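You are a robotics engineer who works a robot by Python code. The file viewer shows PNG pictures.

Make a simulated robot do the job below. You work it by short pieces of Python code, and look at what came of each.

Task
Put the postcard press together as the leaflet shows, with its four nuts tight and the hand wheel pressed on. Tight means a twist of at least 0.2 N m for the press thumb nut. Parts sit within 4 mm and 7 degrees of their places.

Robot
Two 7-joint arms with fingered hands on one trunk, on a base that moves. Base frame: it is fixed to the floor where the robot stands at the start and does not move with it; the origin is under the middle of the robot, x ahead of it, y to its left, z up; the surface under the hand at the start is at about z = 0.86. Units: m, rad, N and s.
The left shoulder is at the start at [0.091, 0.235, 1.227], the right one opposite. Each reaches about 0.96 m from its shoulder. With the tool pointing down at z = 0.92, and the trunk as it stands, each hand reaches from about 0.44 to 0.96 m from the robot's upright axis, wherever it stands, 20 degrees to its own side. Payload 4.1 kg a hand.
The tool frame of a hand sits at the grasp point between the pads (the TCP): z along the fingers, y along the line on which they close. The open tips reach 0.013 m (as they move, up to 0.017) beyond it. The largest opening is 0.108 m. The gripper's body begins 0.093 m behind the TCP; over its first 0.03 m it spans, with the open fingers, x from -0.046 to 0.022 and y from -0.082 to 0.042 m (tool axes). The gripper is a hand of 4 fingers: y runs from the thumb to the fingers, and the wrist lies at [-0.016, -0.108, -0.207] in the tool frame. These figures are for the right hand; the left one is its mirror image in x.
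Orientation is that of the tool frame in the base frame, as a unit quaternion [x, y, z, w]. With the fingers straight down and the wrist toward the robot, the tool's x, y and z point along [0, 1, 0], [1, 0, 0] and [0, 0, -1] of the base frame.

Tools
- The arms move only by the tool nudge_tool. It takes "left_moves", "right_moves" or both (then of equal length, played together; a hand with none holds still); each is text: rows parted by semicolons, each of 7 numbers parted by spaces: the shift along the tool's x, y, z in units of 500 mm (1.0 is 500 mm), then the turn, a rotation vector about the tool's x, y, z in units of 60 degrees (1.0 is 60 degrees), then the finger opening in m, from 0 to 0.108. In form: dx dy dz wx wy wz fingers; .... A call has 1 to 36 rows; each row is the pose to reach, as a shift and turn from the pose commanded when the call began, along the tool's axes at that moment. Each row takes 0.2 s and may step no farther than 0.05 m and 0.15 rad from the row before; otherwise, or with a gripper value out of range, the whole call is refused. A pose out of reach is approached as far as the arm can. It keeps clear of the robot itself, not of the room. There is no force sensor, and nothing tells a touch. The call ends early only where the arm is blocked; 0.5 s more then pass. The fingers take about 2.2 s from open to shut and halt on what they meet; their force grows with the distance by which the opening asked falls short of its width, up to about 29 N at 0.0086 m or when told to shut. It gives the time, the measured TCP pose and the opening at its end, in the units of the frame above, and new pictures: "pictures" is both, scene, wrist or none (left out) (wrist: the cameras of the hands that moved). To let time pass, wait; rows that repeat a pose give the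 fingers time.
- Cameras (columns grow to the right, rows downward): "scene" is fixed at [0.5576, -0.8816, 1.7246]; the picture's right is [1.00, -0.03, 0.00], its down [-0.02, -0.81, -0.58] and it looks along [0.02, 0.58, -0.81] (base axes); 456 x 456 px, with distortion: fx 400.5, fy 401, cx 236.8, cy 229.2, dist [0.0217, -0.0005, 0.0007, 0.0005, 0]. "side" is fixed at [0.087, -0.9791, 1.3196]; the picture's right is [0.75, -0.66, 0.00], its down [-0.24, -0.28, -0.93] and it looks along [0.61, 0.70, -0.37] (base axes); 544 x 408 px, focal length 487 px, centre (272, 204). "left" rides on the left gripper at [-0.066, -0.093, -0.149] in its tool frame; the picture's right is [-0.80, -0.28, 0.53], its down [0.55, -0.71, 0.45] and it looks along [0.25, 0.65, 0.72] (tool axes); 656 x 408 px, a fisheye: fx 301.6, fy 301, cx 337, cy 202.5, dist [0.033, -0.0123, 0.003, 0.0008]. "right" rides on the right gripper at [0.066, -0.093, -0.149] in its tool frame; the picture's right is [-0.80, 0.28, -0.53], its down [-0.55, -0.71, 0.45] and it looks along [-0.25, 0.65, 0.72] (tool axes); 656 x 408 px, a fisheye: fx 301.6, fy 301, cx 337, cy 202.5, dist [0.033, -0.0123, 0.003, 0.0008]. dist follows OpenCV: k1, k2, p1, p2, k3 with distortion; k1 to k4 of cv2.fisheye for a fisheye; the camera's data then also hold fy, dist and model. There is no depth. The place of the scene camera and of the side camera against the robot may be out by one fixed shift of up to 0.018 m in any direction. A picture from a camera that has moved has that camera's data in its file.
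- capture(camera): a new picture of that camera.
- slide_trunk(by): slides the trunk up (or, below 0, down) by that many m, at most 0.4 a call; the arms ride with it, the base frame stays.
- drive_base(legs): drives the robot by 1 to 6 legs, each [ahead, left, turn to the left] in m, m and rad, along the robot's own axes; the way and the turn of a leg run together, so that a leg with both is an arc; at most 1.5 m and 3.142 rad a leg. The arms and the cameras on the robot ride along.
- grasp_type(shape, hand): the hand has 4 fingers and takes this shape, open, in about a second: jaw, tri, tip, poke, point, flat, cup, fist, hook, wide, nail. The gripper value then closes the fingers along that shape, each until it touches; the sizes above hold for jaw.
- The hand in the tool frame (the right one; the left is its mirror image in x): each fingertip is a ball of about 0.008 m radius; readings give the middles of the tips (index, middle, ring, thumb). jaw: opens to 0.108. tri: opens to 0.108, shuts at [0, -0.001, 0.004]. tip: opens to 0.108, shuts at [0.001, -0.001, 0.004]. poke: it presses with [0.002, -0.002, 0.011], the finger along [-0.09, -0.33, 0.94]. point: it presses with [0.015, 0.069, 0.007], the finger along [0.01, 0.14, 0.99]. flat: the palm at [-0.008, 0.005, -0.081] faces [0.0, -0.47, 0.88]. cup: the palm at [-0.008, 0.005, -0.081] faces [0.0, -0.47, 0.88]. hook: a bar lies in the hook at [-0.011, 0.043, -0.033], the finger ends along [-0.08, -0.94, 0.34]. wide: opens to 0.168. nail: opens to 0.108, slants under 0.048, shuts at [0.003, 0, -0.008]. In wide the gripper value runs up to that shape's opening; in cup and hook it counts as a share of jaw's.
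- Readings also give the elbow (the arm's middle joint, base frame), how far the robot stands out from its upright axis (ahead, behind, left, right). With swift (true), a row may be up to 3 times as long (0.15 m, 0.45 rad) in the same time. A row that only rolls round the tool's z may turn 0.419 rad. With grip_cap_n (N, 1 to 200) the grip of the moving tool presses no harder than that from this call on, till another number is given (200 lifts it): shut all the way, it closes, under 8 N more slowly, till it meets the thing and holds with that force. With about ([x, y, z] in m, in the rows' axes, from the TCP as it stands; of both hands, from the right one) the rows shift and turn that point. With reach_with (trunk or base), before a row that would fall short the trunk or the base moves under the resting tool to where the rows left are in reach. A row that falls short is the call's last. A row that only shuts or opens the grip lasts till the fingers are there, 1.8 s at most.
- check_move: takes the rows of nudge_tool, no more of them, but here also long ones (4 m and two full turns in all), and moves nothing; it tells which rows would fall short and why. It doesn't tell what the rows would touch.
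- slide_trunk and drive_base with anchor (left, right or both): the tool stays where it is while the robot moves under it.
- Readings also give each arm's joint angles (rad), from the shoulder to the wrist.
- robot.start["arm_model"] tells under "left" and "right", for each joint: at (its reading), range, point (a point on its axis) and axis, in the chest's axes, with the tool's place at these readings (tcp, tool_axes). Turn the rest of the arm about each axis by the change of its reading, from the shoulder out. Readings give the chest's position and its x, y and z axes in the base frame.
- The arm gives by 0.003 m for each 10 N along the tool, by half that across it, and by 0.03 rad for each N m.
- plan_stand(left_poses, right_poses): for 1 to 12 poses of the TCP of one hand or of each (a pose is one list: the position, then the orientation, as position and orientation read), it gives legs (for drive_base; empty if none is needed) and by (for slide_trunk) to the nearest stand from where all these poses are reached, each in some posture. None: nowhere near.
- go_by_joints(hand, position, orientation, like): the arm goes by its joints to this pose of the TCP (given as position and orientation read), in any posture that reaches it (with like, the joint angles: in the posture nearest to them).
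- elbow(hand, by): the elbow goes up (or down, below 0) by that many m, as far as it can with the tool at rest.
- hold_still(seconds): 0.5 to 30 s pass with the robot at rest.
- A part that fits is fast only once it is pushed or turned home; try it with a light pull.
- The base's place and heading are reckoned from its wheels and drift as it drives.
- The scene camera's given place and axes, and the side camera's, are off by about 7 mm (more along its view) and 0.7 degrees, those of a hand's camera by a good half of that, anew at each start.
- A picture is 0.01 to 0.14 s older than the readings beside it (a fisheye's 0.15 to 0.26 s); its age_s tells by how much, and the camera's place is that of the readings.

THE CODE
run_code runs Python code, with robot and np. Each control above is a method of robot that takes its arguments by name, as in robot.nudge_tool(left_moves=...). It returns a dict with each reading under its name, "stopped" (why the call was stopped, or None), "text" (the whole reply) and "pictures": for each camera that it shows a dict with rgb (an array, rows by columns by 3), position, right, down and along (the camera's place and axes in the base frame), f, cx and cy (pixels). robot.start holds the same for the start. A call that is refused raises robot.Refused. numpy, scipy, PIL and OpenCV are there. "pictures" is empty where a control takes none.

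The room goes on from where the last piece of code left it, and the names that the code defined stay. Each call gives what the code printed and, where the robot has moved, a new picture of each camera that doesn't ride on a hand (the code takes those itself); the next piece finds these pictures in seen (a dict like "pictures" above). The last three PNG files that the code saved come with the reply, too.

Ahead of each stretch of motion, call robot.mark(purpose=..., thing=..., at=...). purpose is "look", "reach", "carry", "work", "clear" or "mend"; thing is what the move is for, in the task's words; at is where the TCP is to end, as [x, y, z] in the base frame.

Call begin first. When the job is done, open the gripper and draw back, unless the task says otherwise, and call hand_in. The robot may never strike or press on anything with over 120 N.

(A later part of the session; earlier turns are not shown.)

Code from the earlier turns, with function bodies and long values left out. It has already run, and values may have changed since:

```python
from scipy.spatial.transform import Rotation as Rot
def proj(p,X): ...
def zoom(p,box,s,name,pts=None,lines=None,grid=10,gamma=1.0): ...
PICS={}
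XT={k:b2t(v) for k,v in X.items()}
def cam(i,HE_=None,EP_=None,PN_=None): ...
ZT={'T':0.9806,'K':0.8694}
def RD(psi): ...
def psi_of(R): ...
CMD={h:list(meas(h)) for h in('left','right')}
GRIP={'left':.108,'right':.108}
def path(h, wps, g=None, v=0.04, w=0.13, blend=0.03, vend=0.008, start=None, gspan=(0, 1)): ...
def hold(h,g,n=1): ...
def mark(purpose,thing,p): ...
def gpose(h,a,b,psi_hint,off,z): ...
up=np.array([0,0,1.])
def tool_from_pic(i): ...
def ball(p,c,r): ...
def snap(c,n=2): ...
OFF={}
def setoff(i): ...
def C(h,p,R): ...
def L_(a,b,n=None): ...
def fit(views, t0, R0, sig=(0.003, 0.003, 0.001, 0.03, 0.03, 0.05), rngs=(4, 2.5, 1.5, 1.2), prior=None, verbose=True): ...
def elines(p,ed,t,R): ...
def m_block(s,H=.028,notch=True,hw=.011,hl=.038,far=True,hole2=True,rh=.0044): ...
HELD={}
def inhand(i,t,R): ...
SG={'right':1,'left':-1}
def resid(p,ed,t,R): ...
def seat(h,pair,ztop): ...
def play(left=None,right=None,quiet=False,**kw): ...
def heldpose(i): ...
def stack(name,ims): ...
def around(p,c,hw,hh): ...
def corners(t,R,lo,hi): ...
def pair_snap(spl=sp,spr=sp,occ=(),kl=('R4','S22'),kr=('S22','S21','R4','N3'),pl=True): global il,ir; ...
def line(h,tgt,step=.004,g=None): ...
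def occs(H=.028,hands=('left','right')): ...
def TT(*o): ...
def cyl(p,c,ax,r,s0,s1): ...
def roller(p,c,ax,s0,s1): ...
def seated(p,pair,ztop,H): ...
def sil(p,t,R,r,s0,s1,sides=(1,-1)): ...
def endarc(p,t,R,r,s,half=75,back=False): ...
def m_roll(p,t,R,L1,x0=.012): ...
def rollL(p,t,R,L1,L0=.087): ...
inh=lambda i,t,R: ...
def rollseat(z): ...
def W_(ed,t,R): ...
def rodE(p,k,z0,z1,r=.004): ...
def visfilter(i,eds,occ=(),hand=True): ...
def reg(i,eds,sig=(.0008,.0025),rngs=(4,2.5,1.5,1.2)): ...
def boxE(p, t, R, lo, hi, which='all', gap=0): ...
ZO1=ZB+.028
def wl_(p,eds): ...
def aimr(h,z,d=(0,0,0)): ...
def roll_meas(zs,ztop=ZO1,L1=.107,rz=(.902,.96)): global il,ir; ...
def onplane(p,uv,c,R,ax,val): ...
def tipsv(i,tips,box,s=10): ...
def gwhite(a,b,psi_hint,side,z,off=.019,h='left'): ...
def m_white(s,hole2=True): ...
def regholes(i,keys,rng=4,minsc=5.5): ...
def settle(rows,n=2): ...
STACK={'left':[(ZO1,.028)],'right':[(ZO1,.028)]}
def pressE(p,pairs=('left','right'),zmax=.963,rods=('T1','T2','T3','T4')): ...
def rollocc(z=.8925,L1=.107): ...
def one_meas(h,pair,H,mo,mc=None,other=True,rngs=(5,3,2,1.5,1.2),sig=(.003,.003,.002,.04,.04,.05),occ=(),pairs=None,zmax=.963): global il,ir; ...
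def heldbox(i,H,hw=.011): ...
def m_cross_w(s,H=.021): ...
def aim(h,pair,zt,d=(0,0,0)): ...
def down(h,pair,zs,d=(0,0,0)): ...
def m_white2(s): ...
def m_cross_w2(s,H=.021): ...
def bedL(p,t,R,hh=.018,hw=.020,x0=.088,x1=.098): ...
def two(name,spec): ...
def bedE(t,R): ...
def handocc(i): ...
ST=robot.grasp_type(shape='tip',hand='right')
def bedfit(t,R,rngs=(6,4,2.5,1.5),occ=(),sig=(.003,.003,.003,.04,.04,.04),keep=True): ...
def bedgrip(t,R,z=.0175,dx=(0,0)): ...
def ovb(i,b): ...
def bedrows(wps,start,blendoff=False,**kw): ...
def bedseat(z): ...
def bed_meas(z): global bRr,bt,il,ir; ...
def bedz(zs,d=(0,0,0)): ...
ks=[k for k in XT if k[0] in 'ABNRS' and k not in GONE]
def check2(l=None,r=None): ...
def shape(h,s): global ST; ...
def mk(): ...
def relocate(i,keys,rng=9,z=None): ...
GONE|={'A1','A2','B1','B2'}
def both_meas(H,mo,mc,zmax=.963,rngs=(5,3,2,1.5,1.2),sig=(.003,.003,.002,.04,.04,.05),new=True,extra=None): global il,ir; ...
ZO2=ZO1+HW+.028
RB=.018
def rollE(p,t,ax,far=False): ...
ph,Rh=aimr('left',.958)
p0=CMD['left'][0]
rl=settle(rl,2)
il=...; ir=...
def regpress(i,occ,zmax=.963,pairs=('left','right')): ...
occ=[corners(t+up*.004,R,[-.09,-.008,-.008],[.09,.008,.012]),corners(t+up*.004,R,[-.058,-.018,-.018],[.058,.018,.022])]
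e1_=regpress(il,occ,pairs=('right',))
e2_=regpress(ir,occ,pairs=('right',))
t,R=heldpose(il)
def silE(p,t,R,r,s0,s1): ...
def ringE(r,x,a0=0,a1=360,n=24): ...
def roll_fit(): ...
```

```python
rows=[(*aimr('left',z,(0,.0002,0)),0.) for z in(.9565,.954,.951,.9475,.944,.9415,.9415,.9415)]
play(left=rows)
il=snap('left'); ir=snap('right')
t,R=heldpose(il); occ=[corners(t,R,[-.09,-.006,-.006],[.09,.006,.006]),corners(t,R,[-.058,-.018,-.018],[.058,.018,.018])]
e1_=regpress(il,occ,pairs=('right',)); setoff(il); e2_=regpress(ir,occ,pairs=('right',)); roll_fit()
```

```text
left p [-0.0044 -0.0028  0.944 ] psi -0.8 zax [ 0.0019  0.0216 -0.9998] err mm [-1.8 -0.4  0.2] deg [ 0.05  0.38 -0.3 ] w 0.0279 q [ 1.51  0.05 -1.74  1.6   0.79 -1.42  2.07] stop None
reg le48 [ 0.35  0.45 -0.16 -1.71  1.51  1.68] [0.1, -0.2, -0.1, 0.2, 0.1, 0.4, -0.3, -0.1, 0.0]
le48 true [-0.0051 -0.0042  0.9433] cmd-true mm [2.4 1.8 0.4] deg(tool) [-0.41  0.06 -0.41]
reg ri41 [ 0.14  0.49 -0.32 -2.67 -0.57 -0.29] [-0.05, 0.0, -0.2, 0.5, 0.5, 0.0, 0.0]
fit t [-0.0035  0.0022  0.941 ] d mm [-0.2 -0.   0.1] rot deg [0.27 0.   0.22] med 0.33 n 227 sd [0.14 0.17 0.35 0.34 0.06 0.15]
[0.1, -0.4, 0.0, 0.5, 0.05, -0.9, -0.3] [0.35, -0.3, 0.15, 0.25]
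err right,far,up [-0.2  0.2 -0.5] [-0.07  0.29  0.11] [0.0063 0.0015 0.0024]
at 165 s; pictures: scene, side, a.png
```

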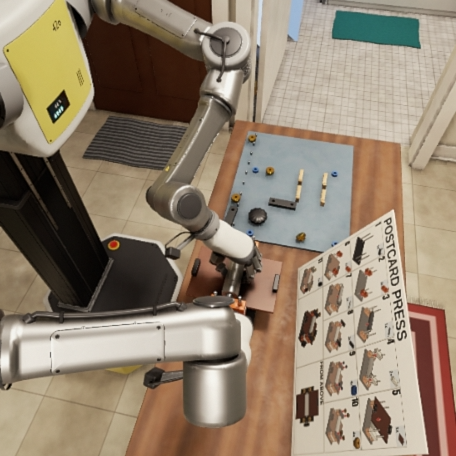

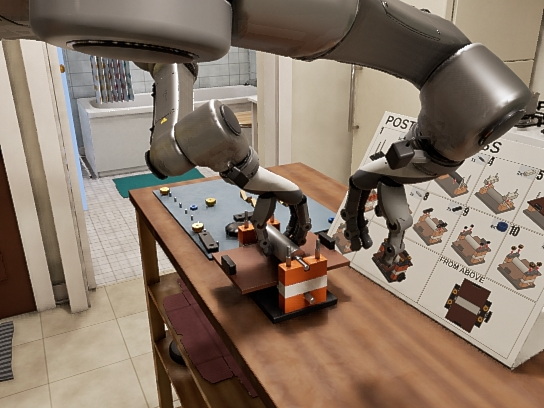

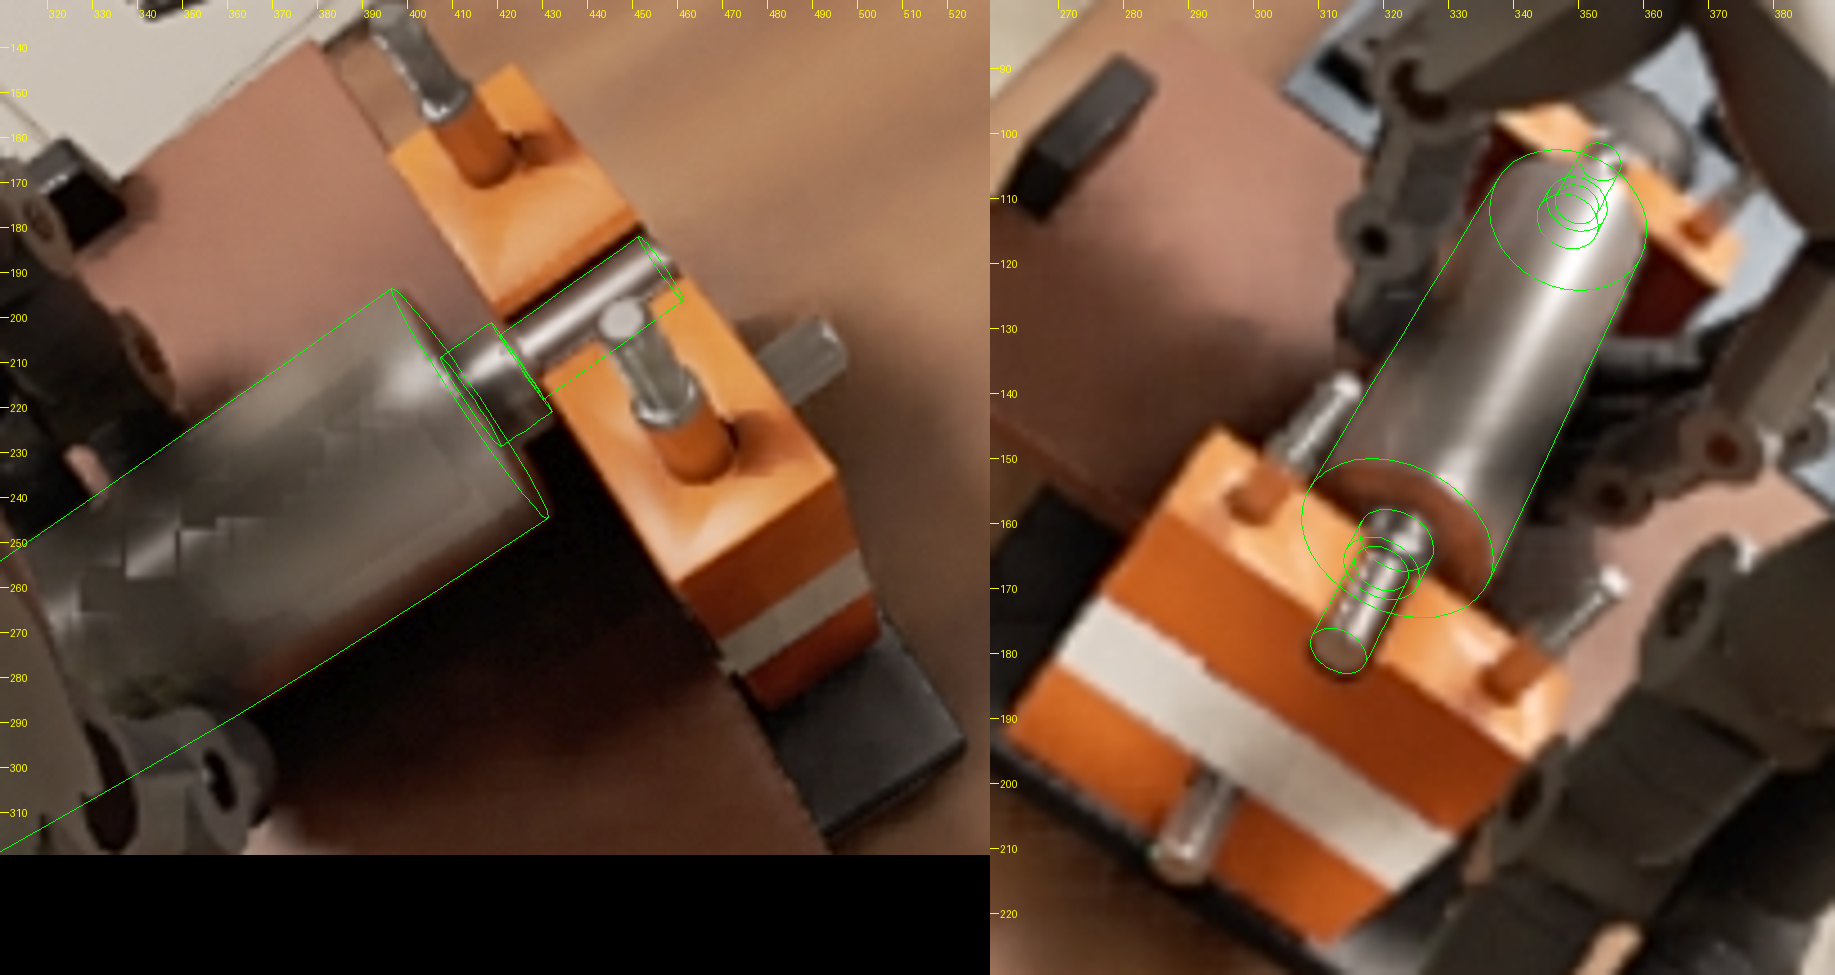

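```python
def tipsl(i,j=None):
    p=cam(i); j=j or i; tp,tR=tool_from_pic(j)
    return [ball(p,tp+tR@np.array(f),.008) for f in PICS[j]['tips']]
print(PICS[ir]['tips'])
ovs=[zoom(cam(ir),(305,150,400,340),5,None,lines=tipsl(ir),gamma=.6,grid=20)]
ps=cam('si5'); 
isd=snap('side'); ps=cam(isd); ovs.append(zoom(ps,(335,200,420,275),10,None,lines=tipsl(isd,ir),gamma=.6,grid=20))
stack('a.png',ovs)
```

```text
[[ 0.0095  0.0233  0.004 ]
 [-0.0096  0.0254  0.004 ]
 [-0.0269 -0.0074 -0.06  ]
 [-0.0022 -0.0264  0.0032]]
at 165 s; pictures: a.png
```

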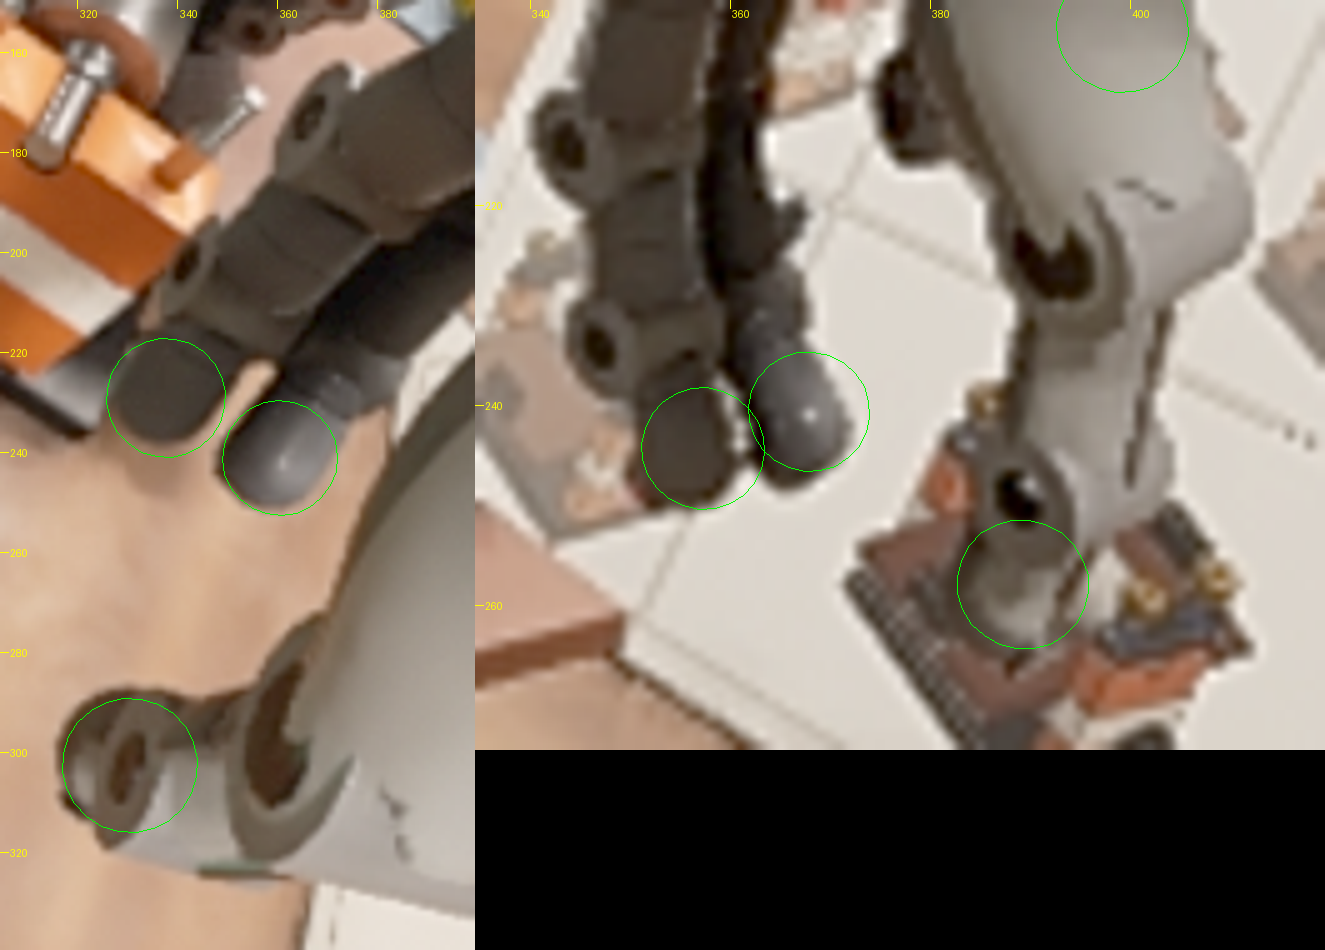

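```python
pS2,RS2=gpose('left','S21','S22',0,.019,.8775); pS1,RS1=gpose('right','S11','S12',90,.019,.8775); print(pS2,psi_of(RS2),pS1,psi_of(RS1))
p0=CMD['left'][0]
rl=hold('left',.05,1); GRIP['left']=.05
rl+=path('left',[(np.r_[p0[:2],1.012],None),(np.array([-.005,.135,1.012]),RD(-10)),(np.r_[pS2[:2],.945]+[.006,0,0],RS2),(np.r_[pS2[:2],.925],RS2)],v=.036,blend=.018)
GRIP['left']=0
rr=hold('right',.034,4)+path('right',[(np.array([.075,-.05,1.035]),RD(88)),(np.array([.095,.2,1.02]),RS1),(np.r_[pS1[:2],.965],RS1),(np.r_[pS1[:2],.925],RS1)],v=.045,blend=.03)
n=max(len(rl),len(rr))+1; rl=settle(rl,n-len(rl)); rr=settle(rr,n-len(rr))
for i in range(0,n,2): print(i,rl[i][0].round(3),round(psi_of(rl[i][1])),rr[i][0].round(3),round(psi_of(rr[i][1])))
ok=check2(rl,rr)
```

```text
[-0.0573  0.2239  0.8775] -5.716359382347662 [0.0942 0.2833 0.8775] 87.51385467339435
0 [-0.003 -0.002  0.944] 0 [ 0.02 -0.21  1.03] 90
2 [-0.003 -0.002  0.99 ] 0 [ 0.02 -0.21  1.03] 90
4 [-0.003  0.045  1.012] -4 [ 0.026 -0.194  1.031] 90
6 [-0.005  0.115  1.012] -9 [ 0.047 -0.13   1.032] 89
8 [-0.024  0.172  0.984] -8 [ 0.073 -0.048  1.034] 88
10 [-0.047  0.216  0.95 ] -6 [0.082 0.037 1.03 ] 88
12 [-0.057  0.224  0.925] -6 [0.089 0.123 1.025] 88
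14 [-0.057  0.224  0.925] -6 [0.095 0.207 1.013] 88
16 [-0.057  0.224  0.925] -6 [0.094 0.268 0.973] 88
18 [-0.057  0.224  0.925] -6 [0.094 0.283 0.936] 88
20 [-0.057  0.224  0.925] -6 [0.094 0.283 0.925] 88
every row is in reach
at 165 s; pictures: scene, side
```

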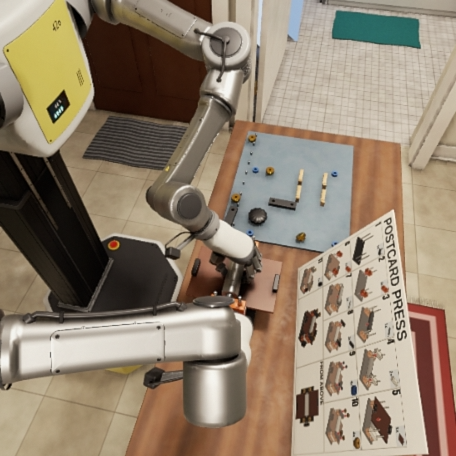

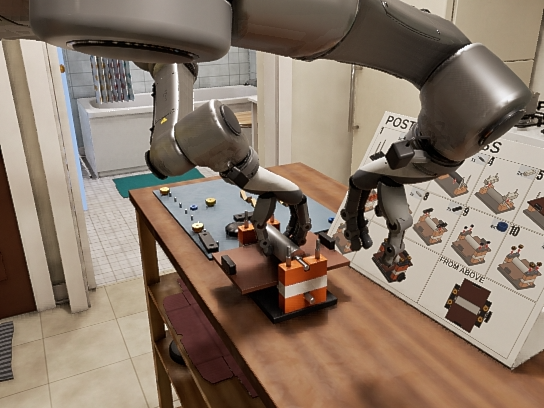

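```python
mark('reach','black straps',pS2)
play(left=rl,right=rr,grip_cap_n=200)
shape('left','tri')
il=snap('left'); ir=snap('right'); isd=snap('side')
stack('a.png',[zoom(cam(i),(0,0,656,408),1.4,None,pts=proj(cam(i),np.array([XT[k] for k in ks if k not in GONE])),grid=50) for i in (il,ir)])
```

```text
left p [-0.0585  0.2221  0.9254] psi -5.8 zax [ 0.003  -0.0026 -1.    ] err mm [-1.3 -1.8  0.4] deg [-0.15 -0.17 -0.11] w 0.0511 q [ 1.33  0.6  -1.91  2.23  0.39 -1.44  2.14] stop None
right p [0.0952 0.2839 0.9258] psi 87.6 zax [ 0.0024 -0.0038 -1.    ] err mm [1.  0.5 0.8] deg [-0.22 -0.14  0.04] w 0.0341 q [ 1.37  0.5  -1.56  1.46  1.75 -0.63 -0.47] stop None
at 172 s; pictures: scene, side, a.png
```

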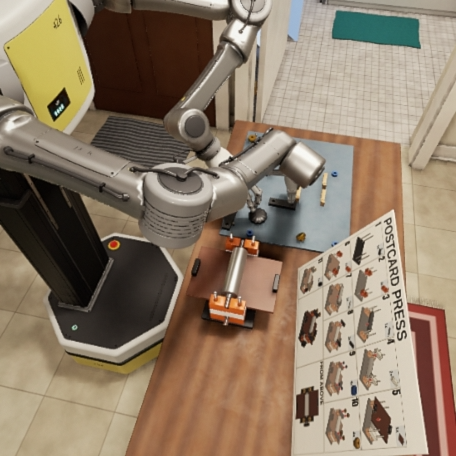

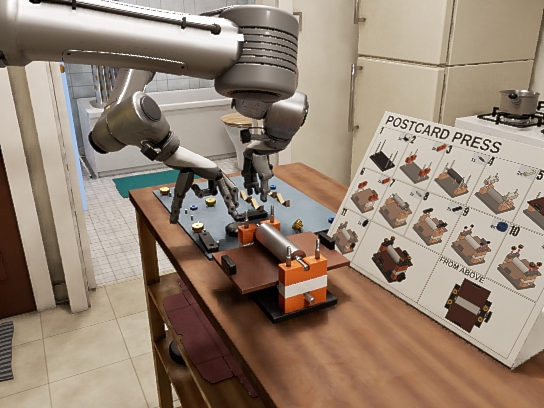

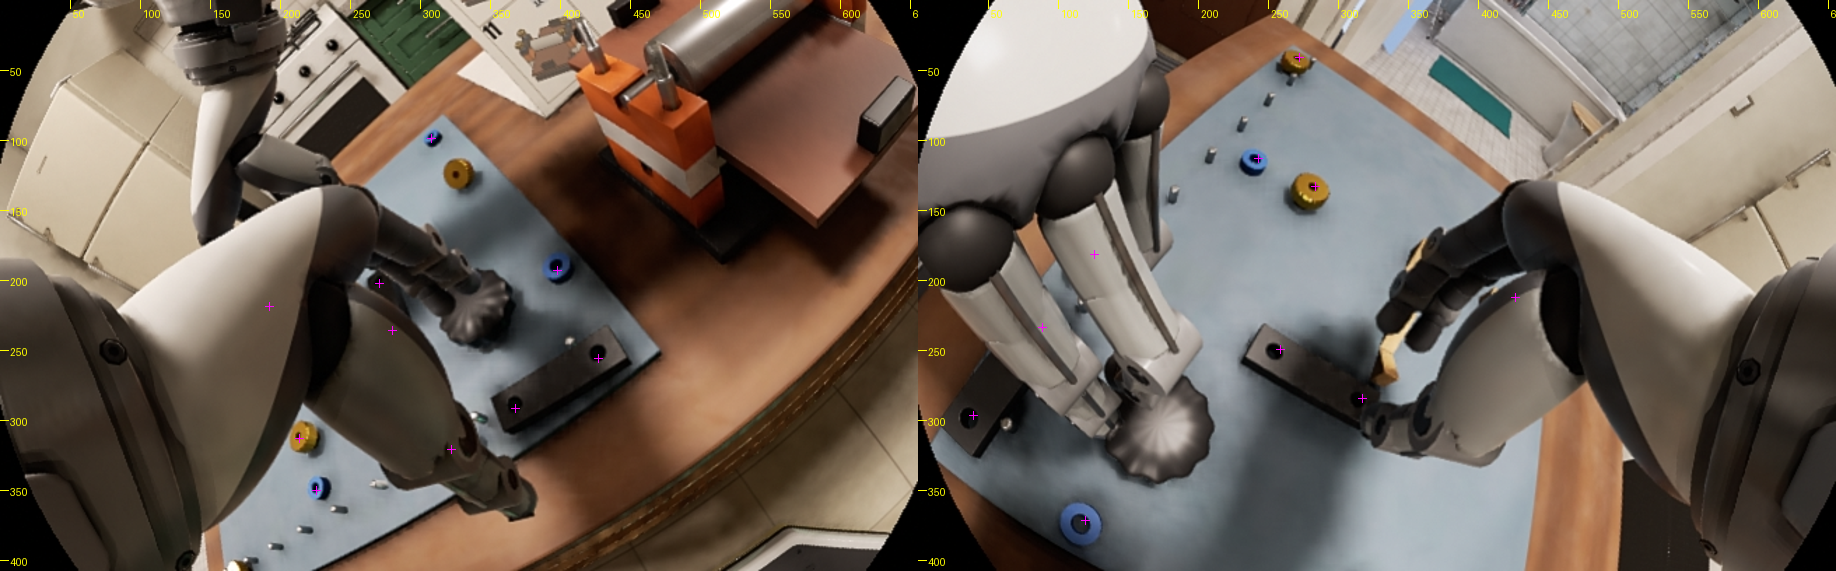

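```python
LOOK2=(il,ir)
a=relocate(il,['S21','S22','R4','R3','R1','N2'],rng=6); print()
b=relocate(ir,['S12','S11','R4','R1','N2','N1','S22'],rng=6)
setoff(il); setoff(ir)
def strap_fit(i,h,t,R,H=.0115,sig=(.003,.003,.001,.02,.02,.05)):
    ed=m_block(SG[h],H=H,notch=False); t,R=fit([(cam(i),ed)],t,R,sig=sig,rngs=(4,3,2,1.5)); print(resid(cam(i),ed,t,R)); return t,R,zoom(cam(i),around(cam(i),t,70,60),6.3,None,lines=elines(cam(i),ed,t,R),gamma=.55,grid=20)
ims=[]; SP={}
for h,i,o,(k1,k2) in (('left',il,a,('S22','S21')),('right',ir,b,('S12','S11'))):
    x=o[k1]-o[k2]; print(np.linalg.norm(x)); x/=np.linalg.norm(x); t,R,im=strap_fit(i,h,(o[k1]+o[k2])/2,np.array([x,np.cross(up,x),up]).T,sig=(.003,.003,.0003,.003,.003,.05)); ims.append(im); SP[h]=(t,R)
stack('a.png',ims)
```

```text
S21 [-0.0539  0.2299  0.8765] d mm [ 2.7 -1.   0. ] sc 8.3
S22 [-0.0592  0.1779  0.8765] d mm [ 2.6 -1.3  0. ] sc 10.9
R4 [0.0056 0.1665 0.8728] d mm [ 3.1 -1.4  0. ] sc 12.7
R3 [0.2324 0.1771 0.8728] d mm [ 5.1 -0.9  0. ] sc 15.2
R1 [-0.0198  0.3994  0.8728] d mm [2.6 0.6 0. ] sc 17.4
N2 [0.0244 0.3992 0.8808] d mm [3.4 1.3 0. ] sc 14.4

S12 [0.0467 0.2827 0.8765] d mm [-2.5 -2.6  0. ] sc 12.9
S11 [0.0988 0.2809 0.8765] d mm [-2.4 -2.1  0. ] sc 6.8
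R4 [0.0012 0.1653 0.8728] d mm [-1.2 -2.6  0. ] sc 13.4
R1 [-0.0237  0.3968  0.8728] d mm [-1.3 -2.   0. ] sc 16.2
N2 [0.0196 0.396  0.8808] d mm [-1.4 -1.9  0. ] sc 13.2
N1 [-0.0571  0.524   0.8808] d mm [-1.1 -2.5  0. ] sc 14.2
S22 [-0.0629  0.1769  0.8765] d mm [-1.2 -2.3  0. ] sc 9.5
le49 true [-0.057   0.2215  0.9264] cmd-true mm [-0.3  2.4 -1.4] deg(tool) [ 0.18  0.15 -0.16]
ri42 true [0.0926 0.2809 0.9259] cmd-true mm [ 1.6  2.4 -0.9] deg(tool) [-0.14  0.1  -0.11]
0.05231465215075495
fit t [-0.0566  0.2042  0.8766] d mm [-0.   0.3  0.1] rot deg [0.01 0.01 0.29] med 0.16 n 152 sd [0.14 0.1  0.27 0.17 0.16 0.18]
[0.0, 0.1, -0.1, 0.2, -0.1, 0.1, 0.2, 0.0, 0.4]
0.052128195897529046
fit t [0.0729 0.2818 0.8764] d mm [ 0.1  0.  -0.1] rot deg [ 0.09  0.   -0.3 ] med 0.2 n 147 sd [0.1  0.14 0.27 0.17 0.17 0.19]
[0.2, 0.2, 0.0, 0.1, -0.4, -0.1, 0.3, 0.1, -0.15]
at 172 s; pictures: a.png
```

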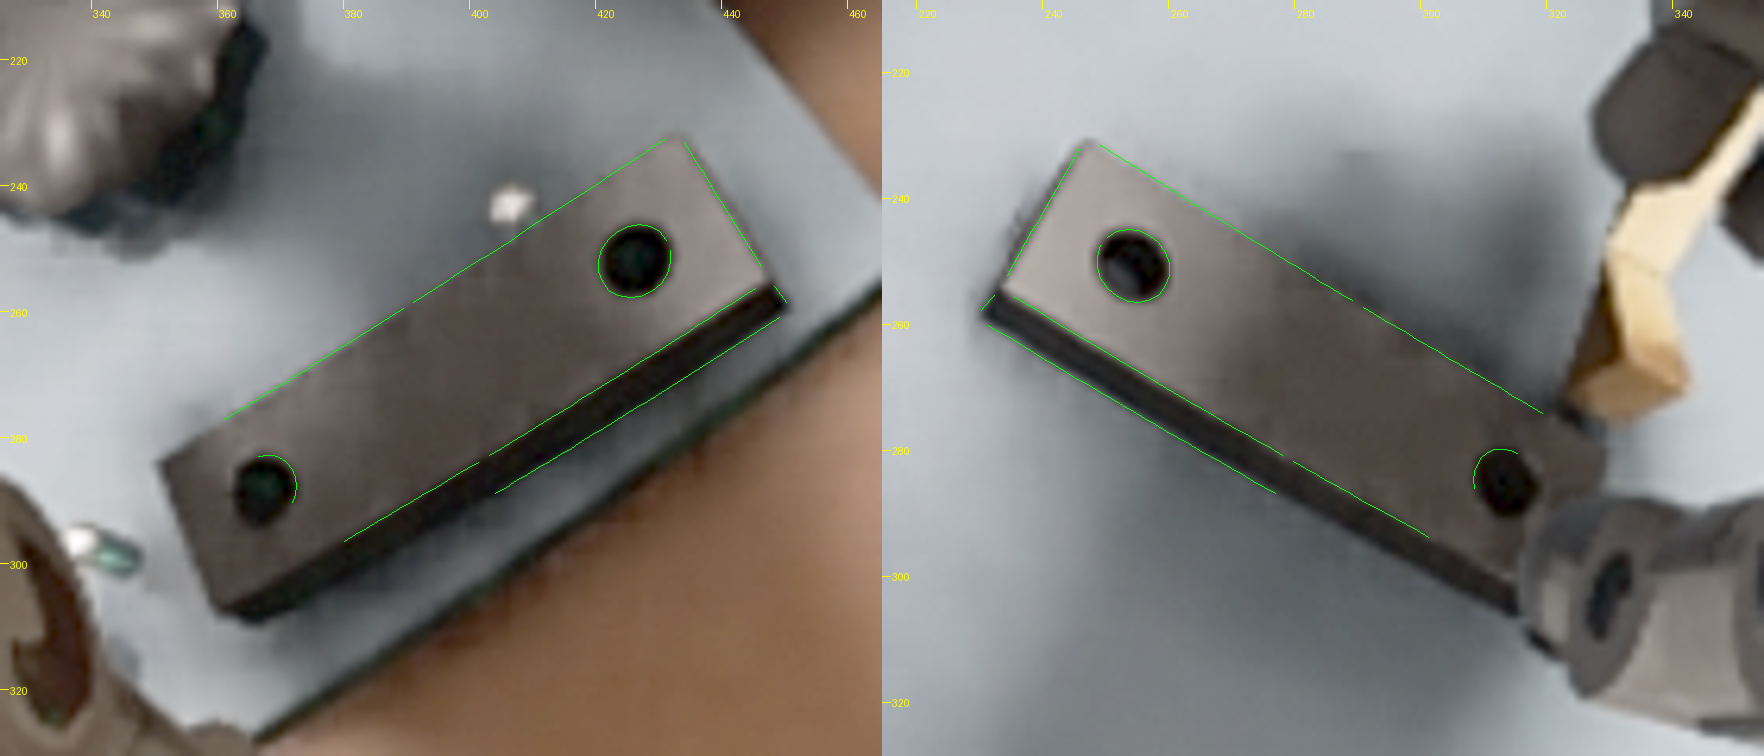

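```python
def gfrom(h,t,R,off,z):
    x=R[:,0].copy(); x[2]=0; x/=np.linalg.norm(x); tx=x*(1 if h=='right' else -1); tR=np.array([tx,np.cross(-up,tx),-up]).T
    p=t-x*off; p[2]=z; return p,tR
rows={}
for h in('left','right'):
    p,R=gfrom(h,*SP[h],.013,.878); cp,cR=C(h,p,R); p0=CMD[h][0]; print(h,p,psi_of(R))
    fz=[.05,.12,.22,.34,.48,.64,.8,.93,1,1]; gs=[.096,.086,.076,.066,.056,.046,.036,.034,.034,.034] if h=='left' else [.034]*10
    rows[h]=[(np.r_[p0[:2]+(cp-p0)[:2]*min(1,f*2.2),p0[2]+(cp[2]-p0[2])*f],cR,g) for f,g in zip(fz,gs)]+[(cp,cR,0.)]*3
mark('reach','black straps',p)
play(left=rows['left'],right=rows['right'],grip_cap_n=15)
il=snap('left'); ir=snap('right'); ims=[]
for h,i in (('left',il),('right',ir)):
    ed=m_block(SG[h],H=.0115,notch=False,hole2=False,far=False); t,R=fit([(cam(i),ed)],*SP[h],sig=(.003,.003,.001,.02,.02,.05),rngs=(5,3,2,1.5)); inhand(i,t,R); setoff(i); print(PICS[i]['tips'].round(4).tolist())
    ims.append(zoom(cam(i),around(cam(i),t,80,70),5.5,None,lines=elines(cam(i),ed,t,R),gamma=.55,grid=20))
stack('a.png',ims); GONE|={'S11','S12','S21','S22'}
```

```text
left [-0.0553  0.2171  0.878 ] -5.481417434146566
right [0.0859 0.2813 0.878 ] 87.69810106763157
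left p [-0.0558  0.2181  0.8804] psi -5.5 zax [-0.0028 -0.0002 -1.    ] err mm [-0.2 -1.4  3.8] deg [-0.18 -0.01 -0.18] w 0.0234 q [ 1.27  0.55 -1.94  2.13  0.33 -1.4   2.14] stop None
right p [0.0879 0.285  0.8807] psi 87.9 zax [-0.0026  0.0058 -1.    ] err mm [0.5 1.3 3.6] deg [0.19 0.06 0.09] w 0.0166 q [ 1.3   0.45 -1.57  1.4   1.75 -0.6  -0.53] stop None
fit t [-0.0549  0.2038  0.8756] d mm [ 1.7 -0.4 -0.9] rot deg [ 1.05  1.74 -4.39] med 0.14 n 111 sd [0.35 0.11 0.63 0.92 0.5  0.54]
in tool [-13.1   1.4   4.1] rot [-1.71  1.08 -4.2 ]
le50 true [-0.055   0.2169  0.8797] cmd-true mm [-0.6  2.6 -3.2] deg(tool) [ 0.04  0.36 -0.34]
[[-0.009, 0.0172, 0.0042], [0.0099, 0.0188, 0.0034], [0.0278, -0.0058, -0.0706], [0.0002, -0.0151, 0.0016]]
fit t [0.0737 0.28   0.875 ] d mm [ 0.8 -1.8 -1.4] rot deg [ 1.39 -0.29  0.02] med 0.2 n 110 sd [0.14 0.35 0.64 0.49 0.95 0.57]
in tool [13.3 -1.5  5.1] rot [-1.22  0.59  0.15]
ri43 true [0.0871 0.281  0.88  ] cmd-true mm [ 0.4  2.7 -2.9] deg(tool) [ 0.14 -0.28 -0.23]
[[0.0101, 0.0129, 0.005], [-0.0091, 0.0128, 0.0038], [-0.0267, -0.0073, -0.0614], [-0.001, -0.02, 0.0029]]
at 175 s; pictures: scene, side, a.png
```

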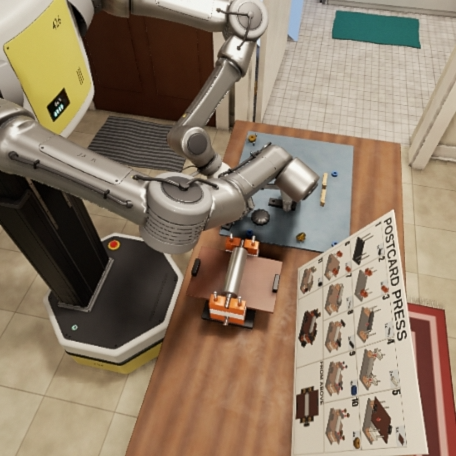

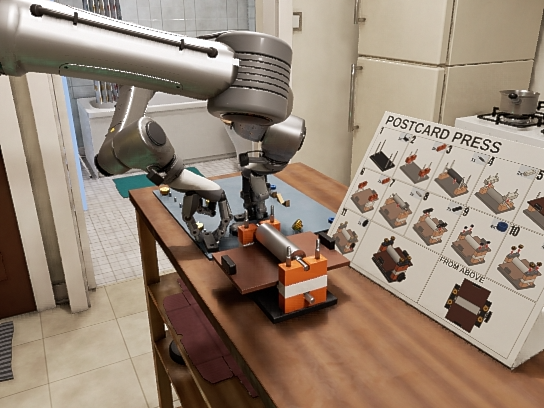

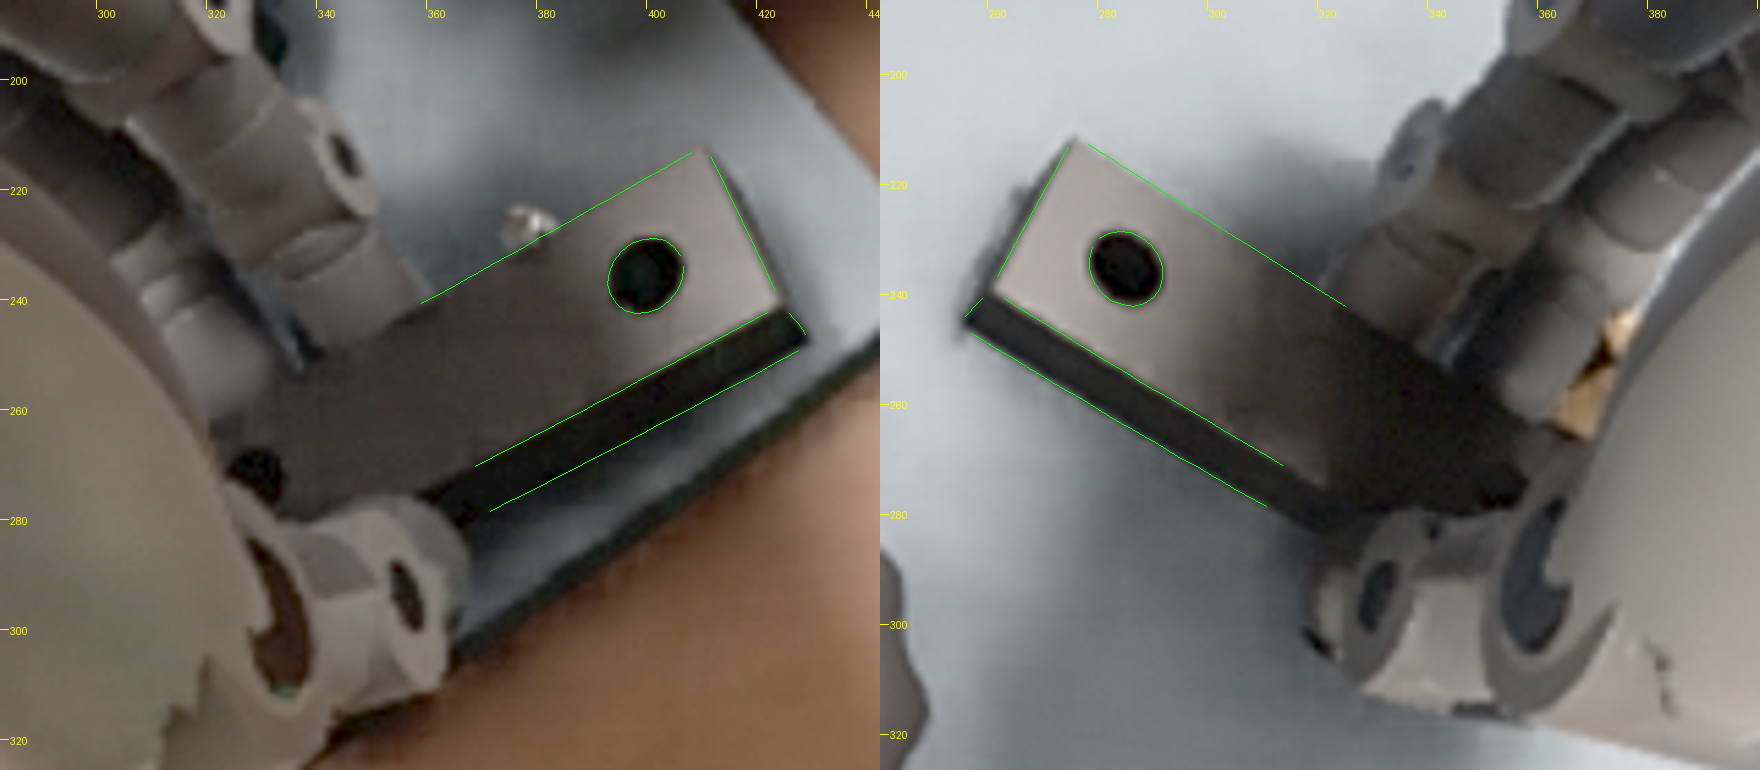

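```python
rows={}
for h in('left','right'):
    p,R=CMD[h]; dx=np.array([-.001,0,0]) if h=='left' else np.zeros(3)
    rows[h]=[(p+up*z+dx,R,0.) for z in(.0025,.003,.003,.008,.016,.024,.024)]
mark('carry','black straps',aim('left','left',ZO2+.0115)[0])
play(left=rows['left'],right=rows['right'])
il=snap('left'); ir=snap('right'); ims=[]
for h,i in (('left',il),('right',ir)):
    t,R=heldpose(i); ed=m_block(SG[h],H=.0115,notch=False,hole2=False,far=False); t,R=fit([(cam(i),ed)],t,R,sig=(.003,.003,.002,.03,.03,.06),rngs=(7,5,3,2,1.5)); inhand(i,t,R); print(PICS[i]['tips'].round(4).tolist())
    ims.append(zoom(cam(i),around(cam(i),t,80,70),5.5,None,lines=elines(cam(i),ed,t,R),gamma=.55,grid=20))
stack('a.png',ims)
```

```text
left p [-0.0564  0.2183  0.9027] psi -5.7 zax [-0.0058  0.0024 -1.    ] err mm [ 0.2 -1.2  2.1] deg [-0.03  0.17 -0.34] w 0.0225 q [ 1.29  0.57 -1.91  2.18  0.38 -1.43  2.13] stop None
right p [0.0896 0.2827 0.9001] psi 87.8 zax [-0.0022  0.0018 -1.    ] err mm [ 2.1 -0.9 -1. ] deg [-0.04  0.03 -0.02] w 0.0147 q [ 1.33  0.48 -1.57  1.44  1.74 -0.61 -0.49] stop None
fit t [-0.0537  0.2041  0.8952] d mm [ 0.8  0.2 -2. ] rot deg [ 0.13 -1.54  0.42] med 0.15 n 108 sd [0.42 0.11 0.79 1.17 0.58 0.6 ]
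in tool [-12.8   2.3   6.2] rot [-0.21  1.41 -3.76]
[[-0.009, 0.0172, 0.0042], [0.0099, 0.0179, 0.004], [0.0262, -0.0043, -0.0709], [0.0002, -0.0151, 0.0016]]
fit t [0.0746 0.2801 0.8946] d mm [-0.3  1.4 -1.5] rot deg [ 0.02 -0.41 -0.  ] med 0.16 n 111 sd [0.17 0.44 0.79 0.51 1.32 0.76]
in tool [13.6 -0.1  6.6] rot [-1.25  1.    0.15]
[[0.0101, 0.0129, 0.005], [-0.0091, 0.0128, 0.0038], [-0.0272, -0.0036, -0.0714], [-0.001, -0.0191, 0.0027]]
at 177 s; pictures: scene, side, a.png
```

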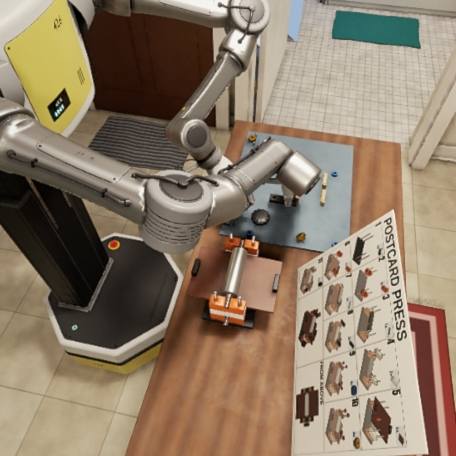

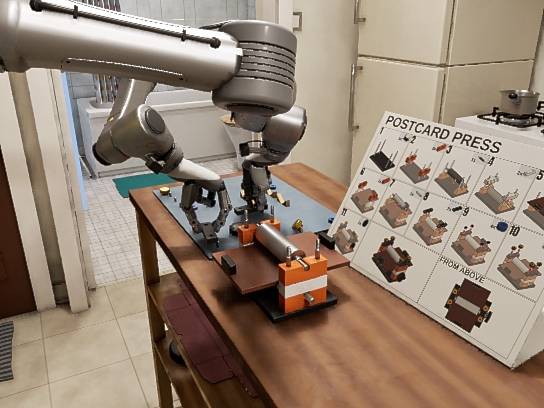

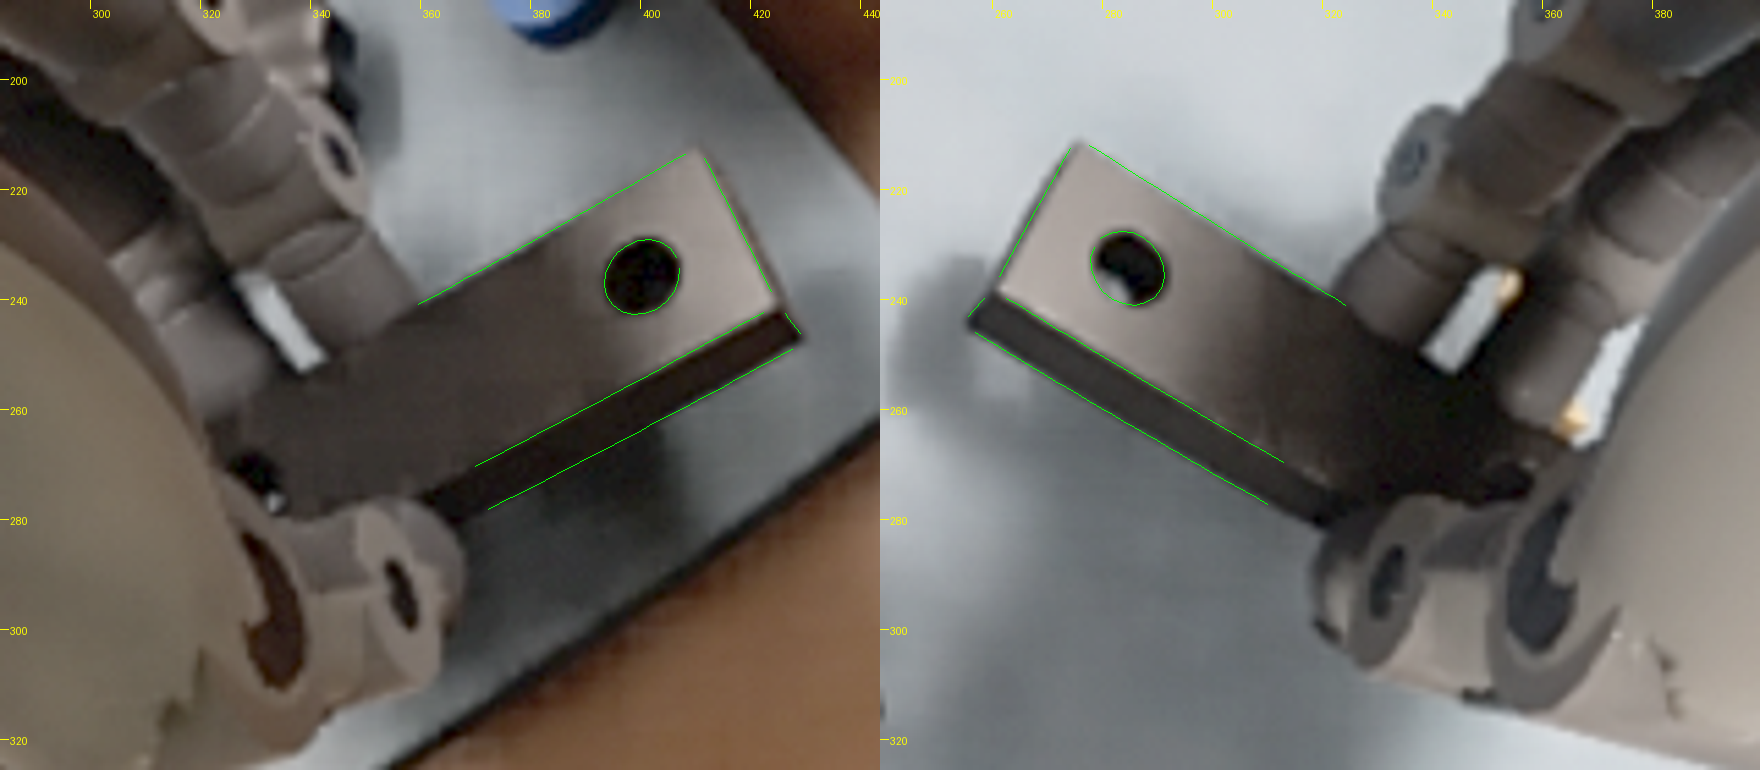

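```python
HS=.0115
OFF['left']=(np.array([.0018,.001,0.0003]),np.eye(3)); OFF['right']=(np.array([.0006,.0012,.0012]),np.eye(3))
ZH=ZT['T']+HS+.007
pl,Rl=aim('left','left',ZH); pr,Rr=aim('right','right',ZH); print(pl,psi_of(Rl),pr,psi_of(Rr))
cl_,cr_=CMD['left'],CMD['right']
rr=path('right',[(cr_[0]+[0,-.01,.05],None),(np.array([.085,.14,1.028]),None),(np.array([.06,-.02,1.028]),Rr),(pr+[0.008,.008,.016],Rr),(pr,Rr)],v=.042,blend=.025)
rl=hold('left',0,5)+path('left',[(cl_[0]+[0.003,0,.04],None),(np.array([-.01,.19,1.012]),RD(-40)),(pl+[0.0,.03,.014],Rl),(pl,Rl)],v=.036,blend=.02)
n=max(len(rl),len(rr))+2; rl=settle(rl,n-len(rl)); rr=settle(rr,n-len(rr))
for i in range(0,n,2): print(i,rl[i][0].round(3),round(psi_of(rl[i][1])),rr[i][0].round(3),round(psi_of(rr[i][1])))
if check2(rl,rr):
    play(left=rl,right=rr)
    il=snap('left'); ir=snap('right')
    stack('a.png',[zoom(cam(il),(290,75,500,345),4.2,None,gamma=.6,grid=20),zoom(cam(ir),(180,75,390,345),4.2,None,gamma=.6,grid=20)])
```

```text
[0.0118 0.0841 1.0053] -86.83396861794334 [ 0.0098 -0.0748  1.0067] 89.26048200091685
0 [-0.057  0.22   0.901] -5 [0.087 0.28  0.918] 88
2 [-0.057  0.22   0.901] -5 [0.087 0.246 0.967] 88
4 [-0.057  0.22   0.901] -5 [0.086 0.177 1.007] 88
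6 [-0.052  0.218  0.94 ] -7 [0.079 0.103 1.028] 88
8 [-0.035  0.207  0.971] -20 [0.067 0.024 1.028] 89
10 [-0.018  0.195  1.   ] -34 [ 0.041 -0.041  1.026] 89
12 [-0.006  0.177  1.013] -48 [ 0.014 -0.07   1.016] 89
14 [0.    0.154 1.015] -62 [ 0.01  -0.075  1.007] 89
16 [0.007 0.132 1.018] -76 [ 0.01  -0.075  1.007] 89
18 [0.011 0.108 1.016] -86 [ 0.01  -0.075  1.007] 89
20 [0.012 0.084 1.005] -87 [ 0.01  -0.075  1.007] 89
22 [0.012 0.084 1.005] -87 [ 0.01  -0.075  1.007] 89
every row is in reach
left p [0.0105 0.0836 1.0054] psi -86.8 zax [-0.0271 -0.008  -0.9996] err mm [-1.2 -0.6  0.1] deg [-0.21  0.15  0.04] w 0.0225 q [ 1.95  0.37 -2.3   1.73  0.92  0.16  0.96] stop None
right p [ 0.008  -0.0743  1.006 ] psi 89.3 zax [-0.0159 -0.0199 -0.9997] err mm [-1.9  0.5 -0.7] deg [ 0.1  -0.11  0.03] w 0.0143 q [ 1.23  1.34 -1.4   1.89  2.12 -0.88 -1.02] stop None
at 183 s; pictures: scene, side, a.png
```

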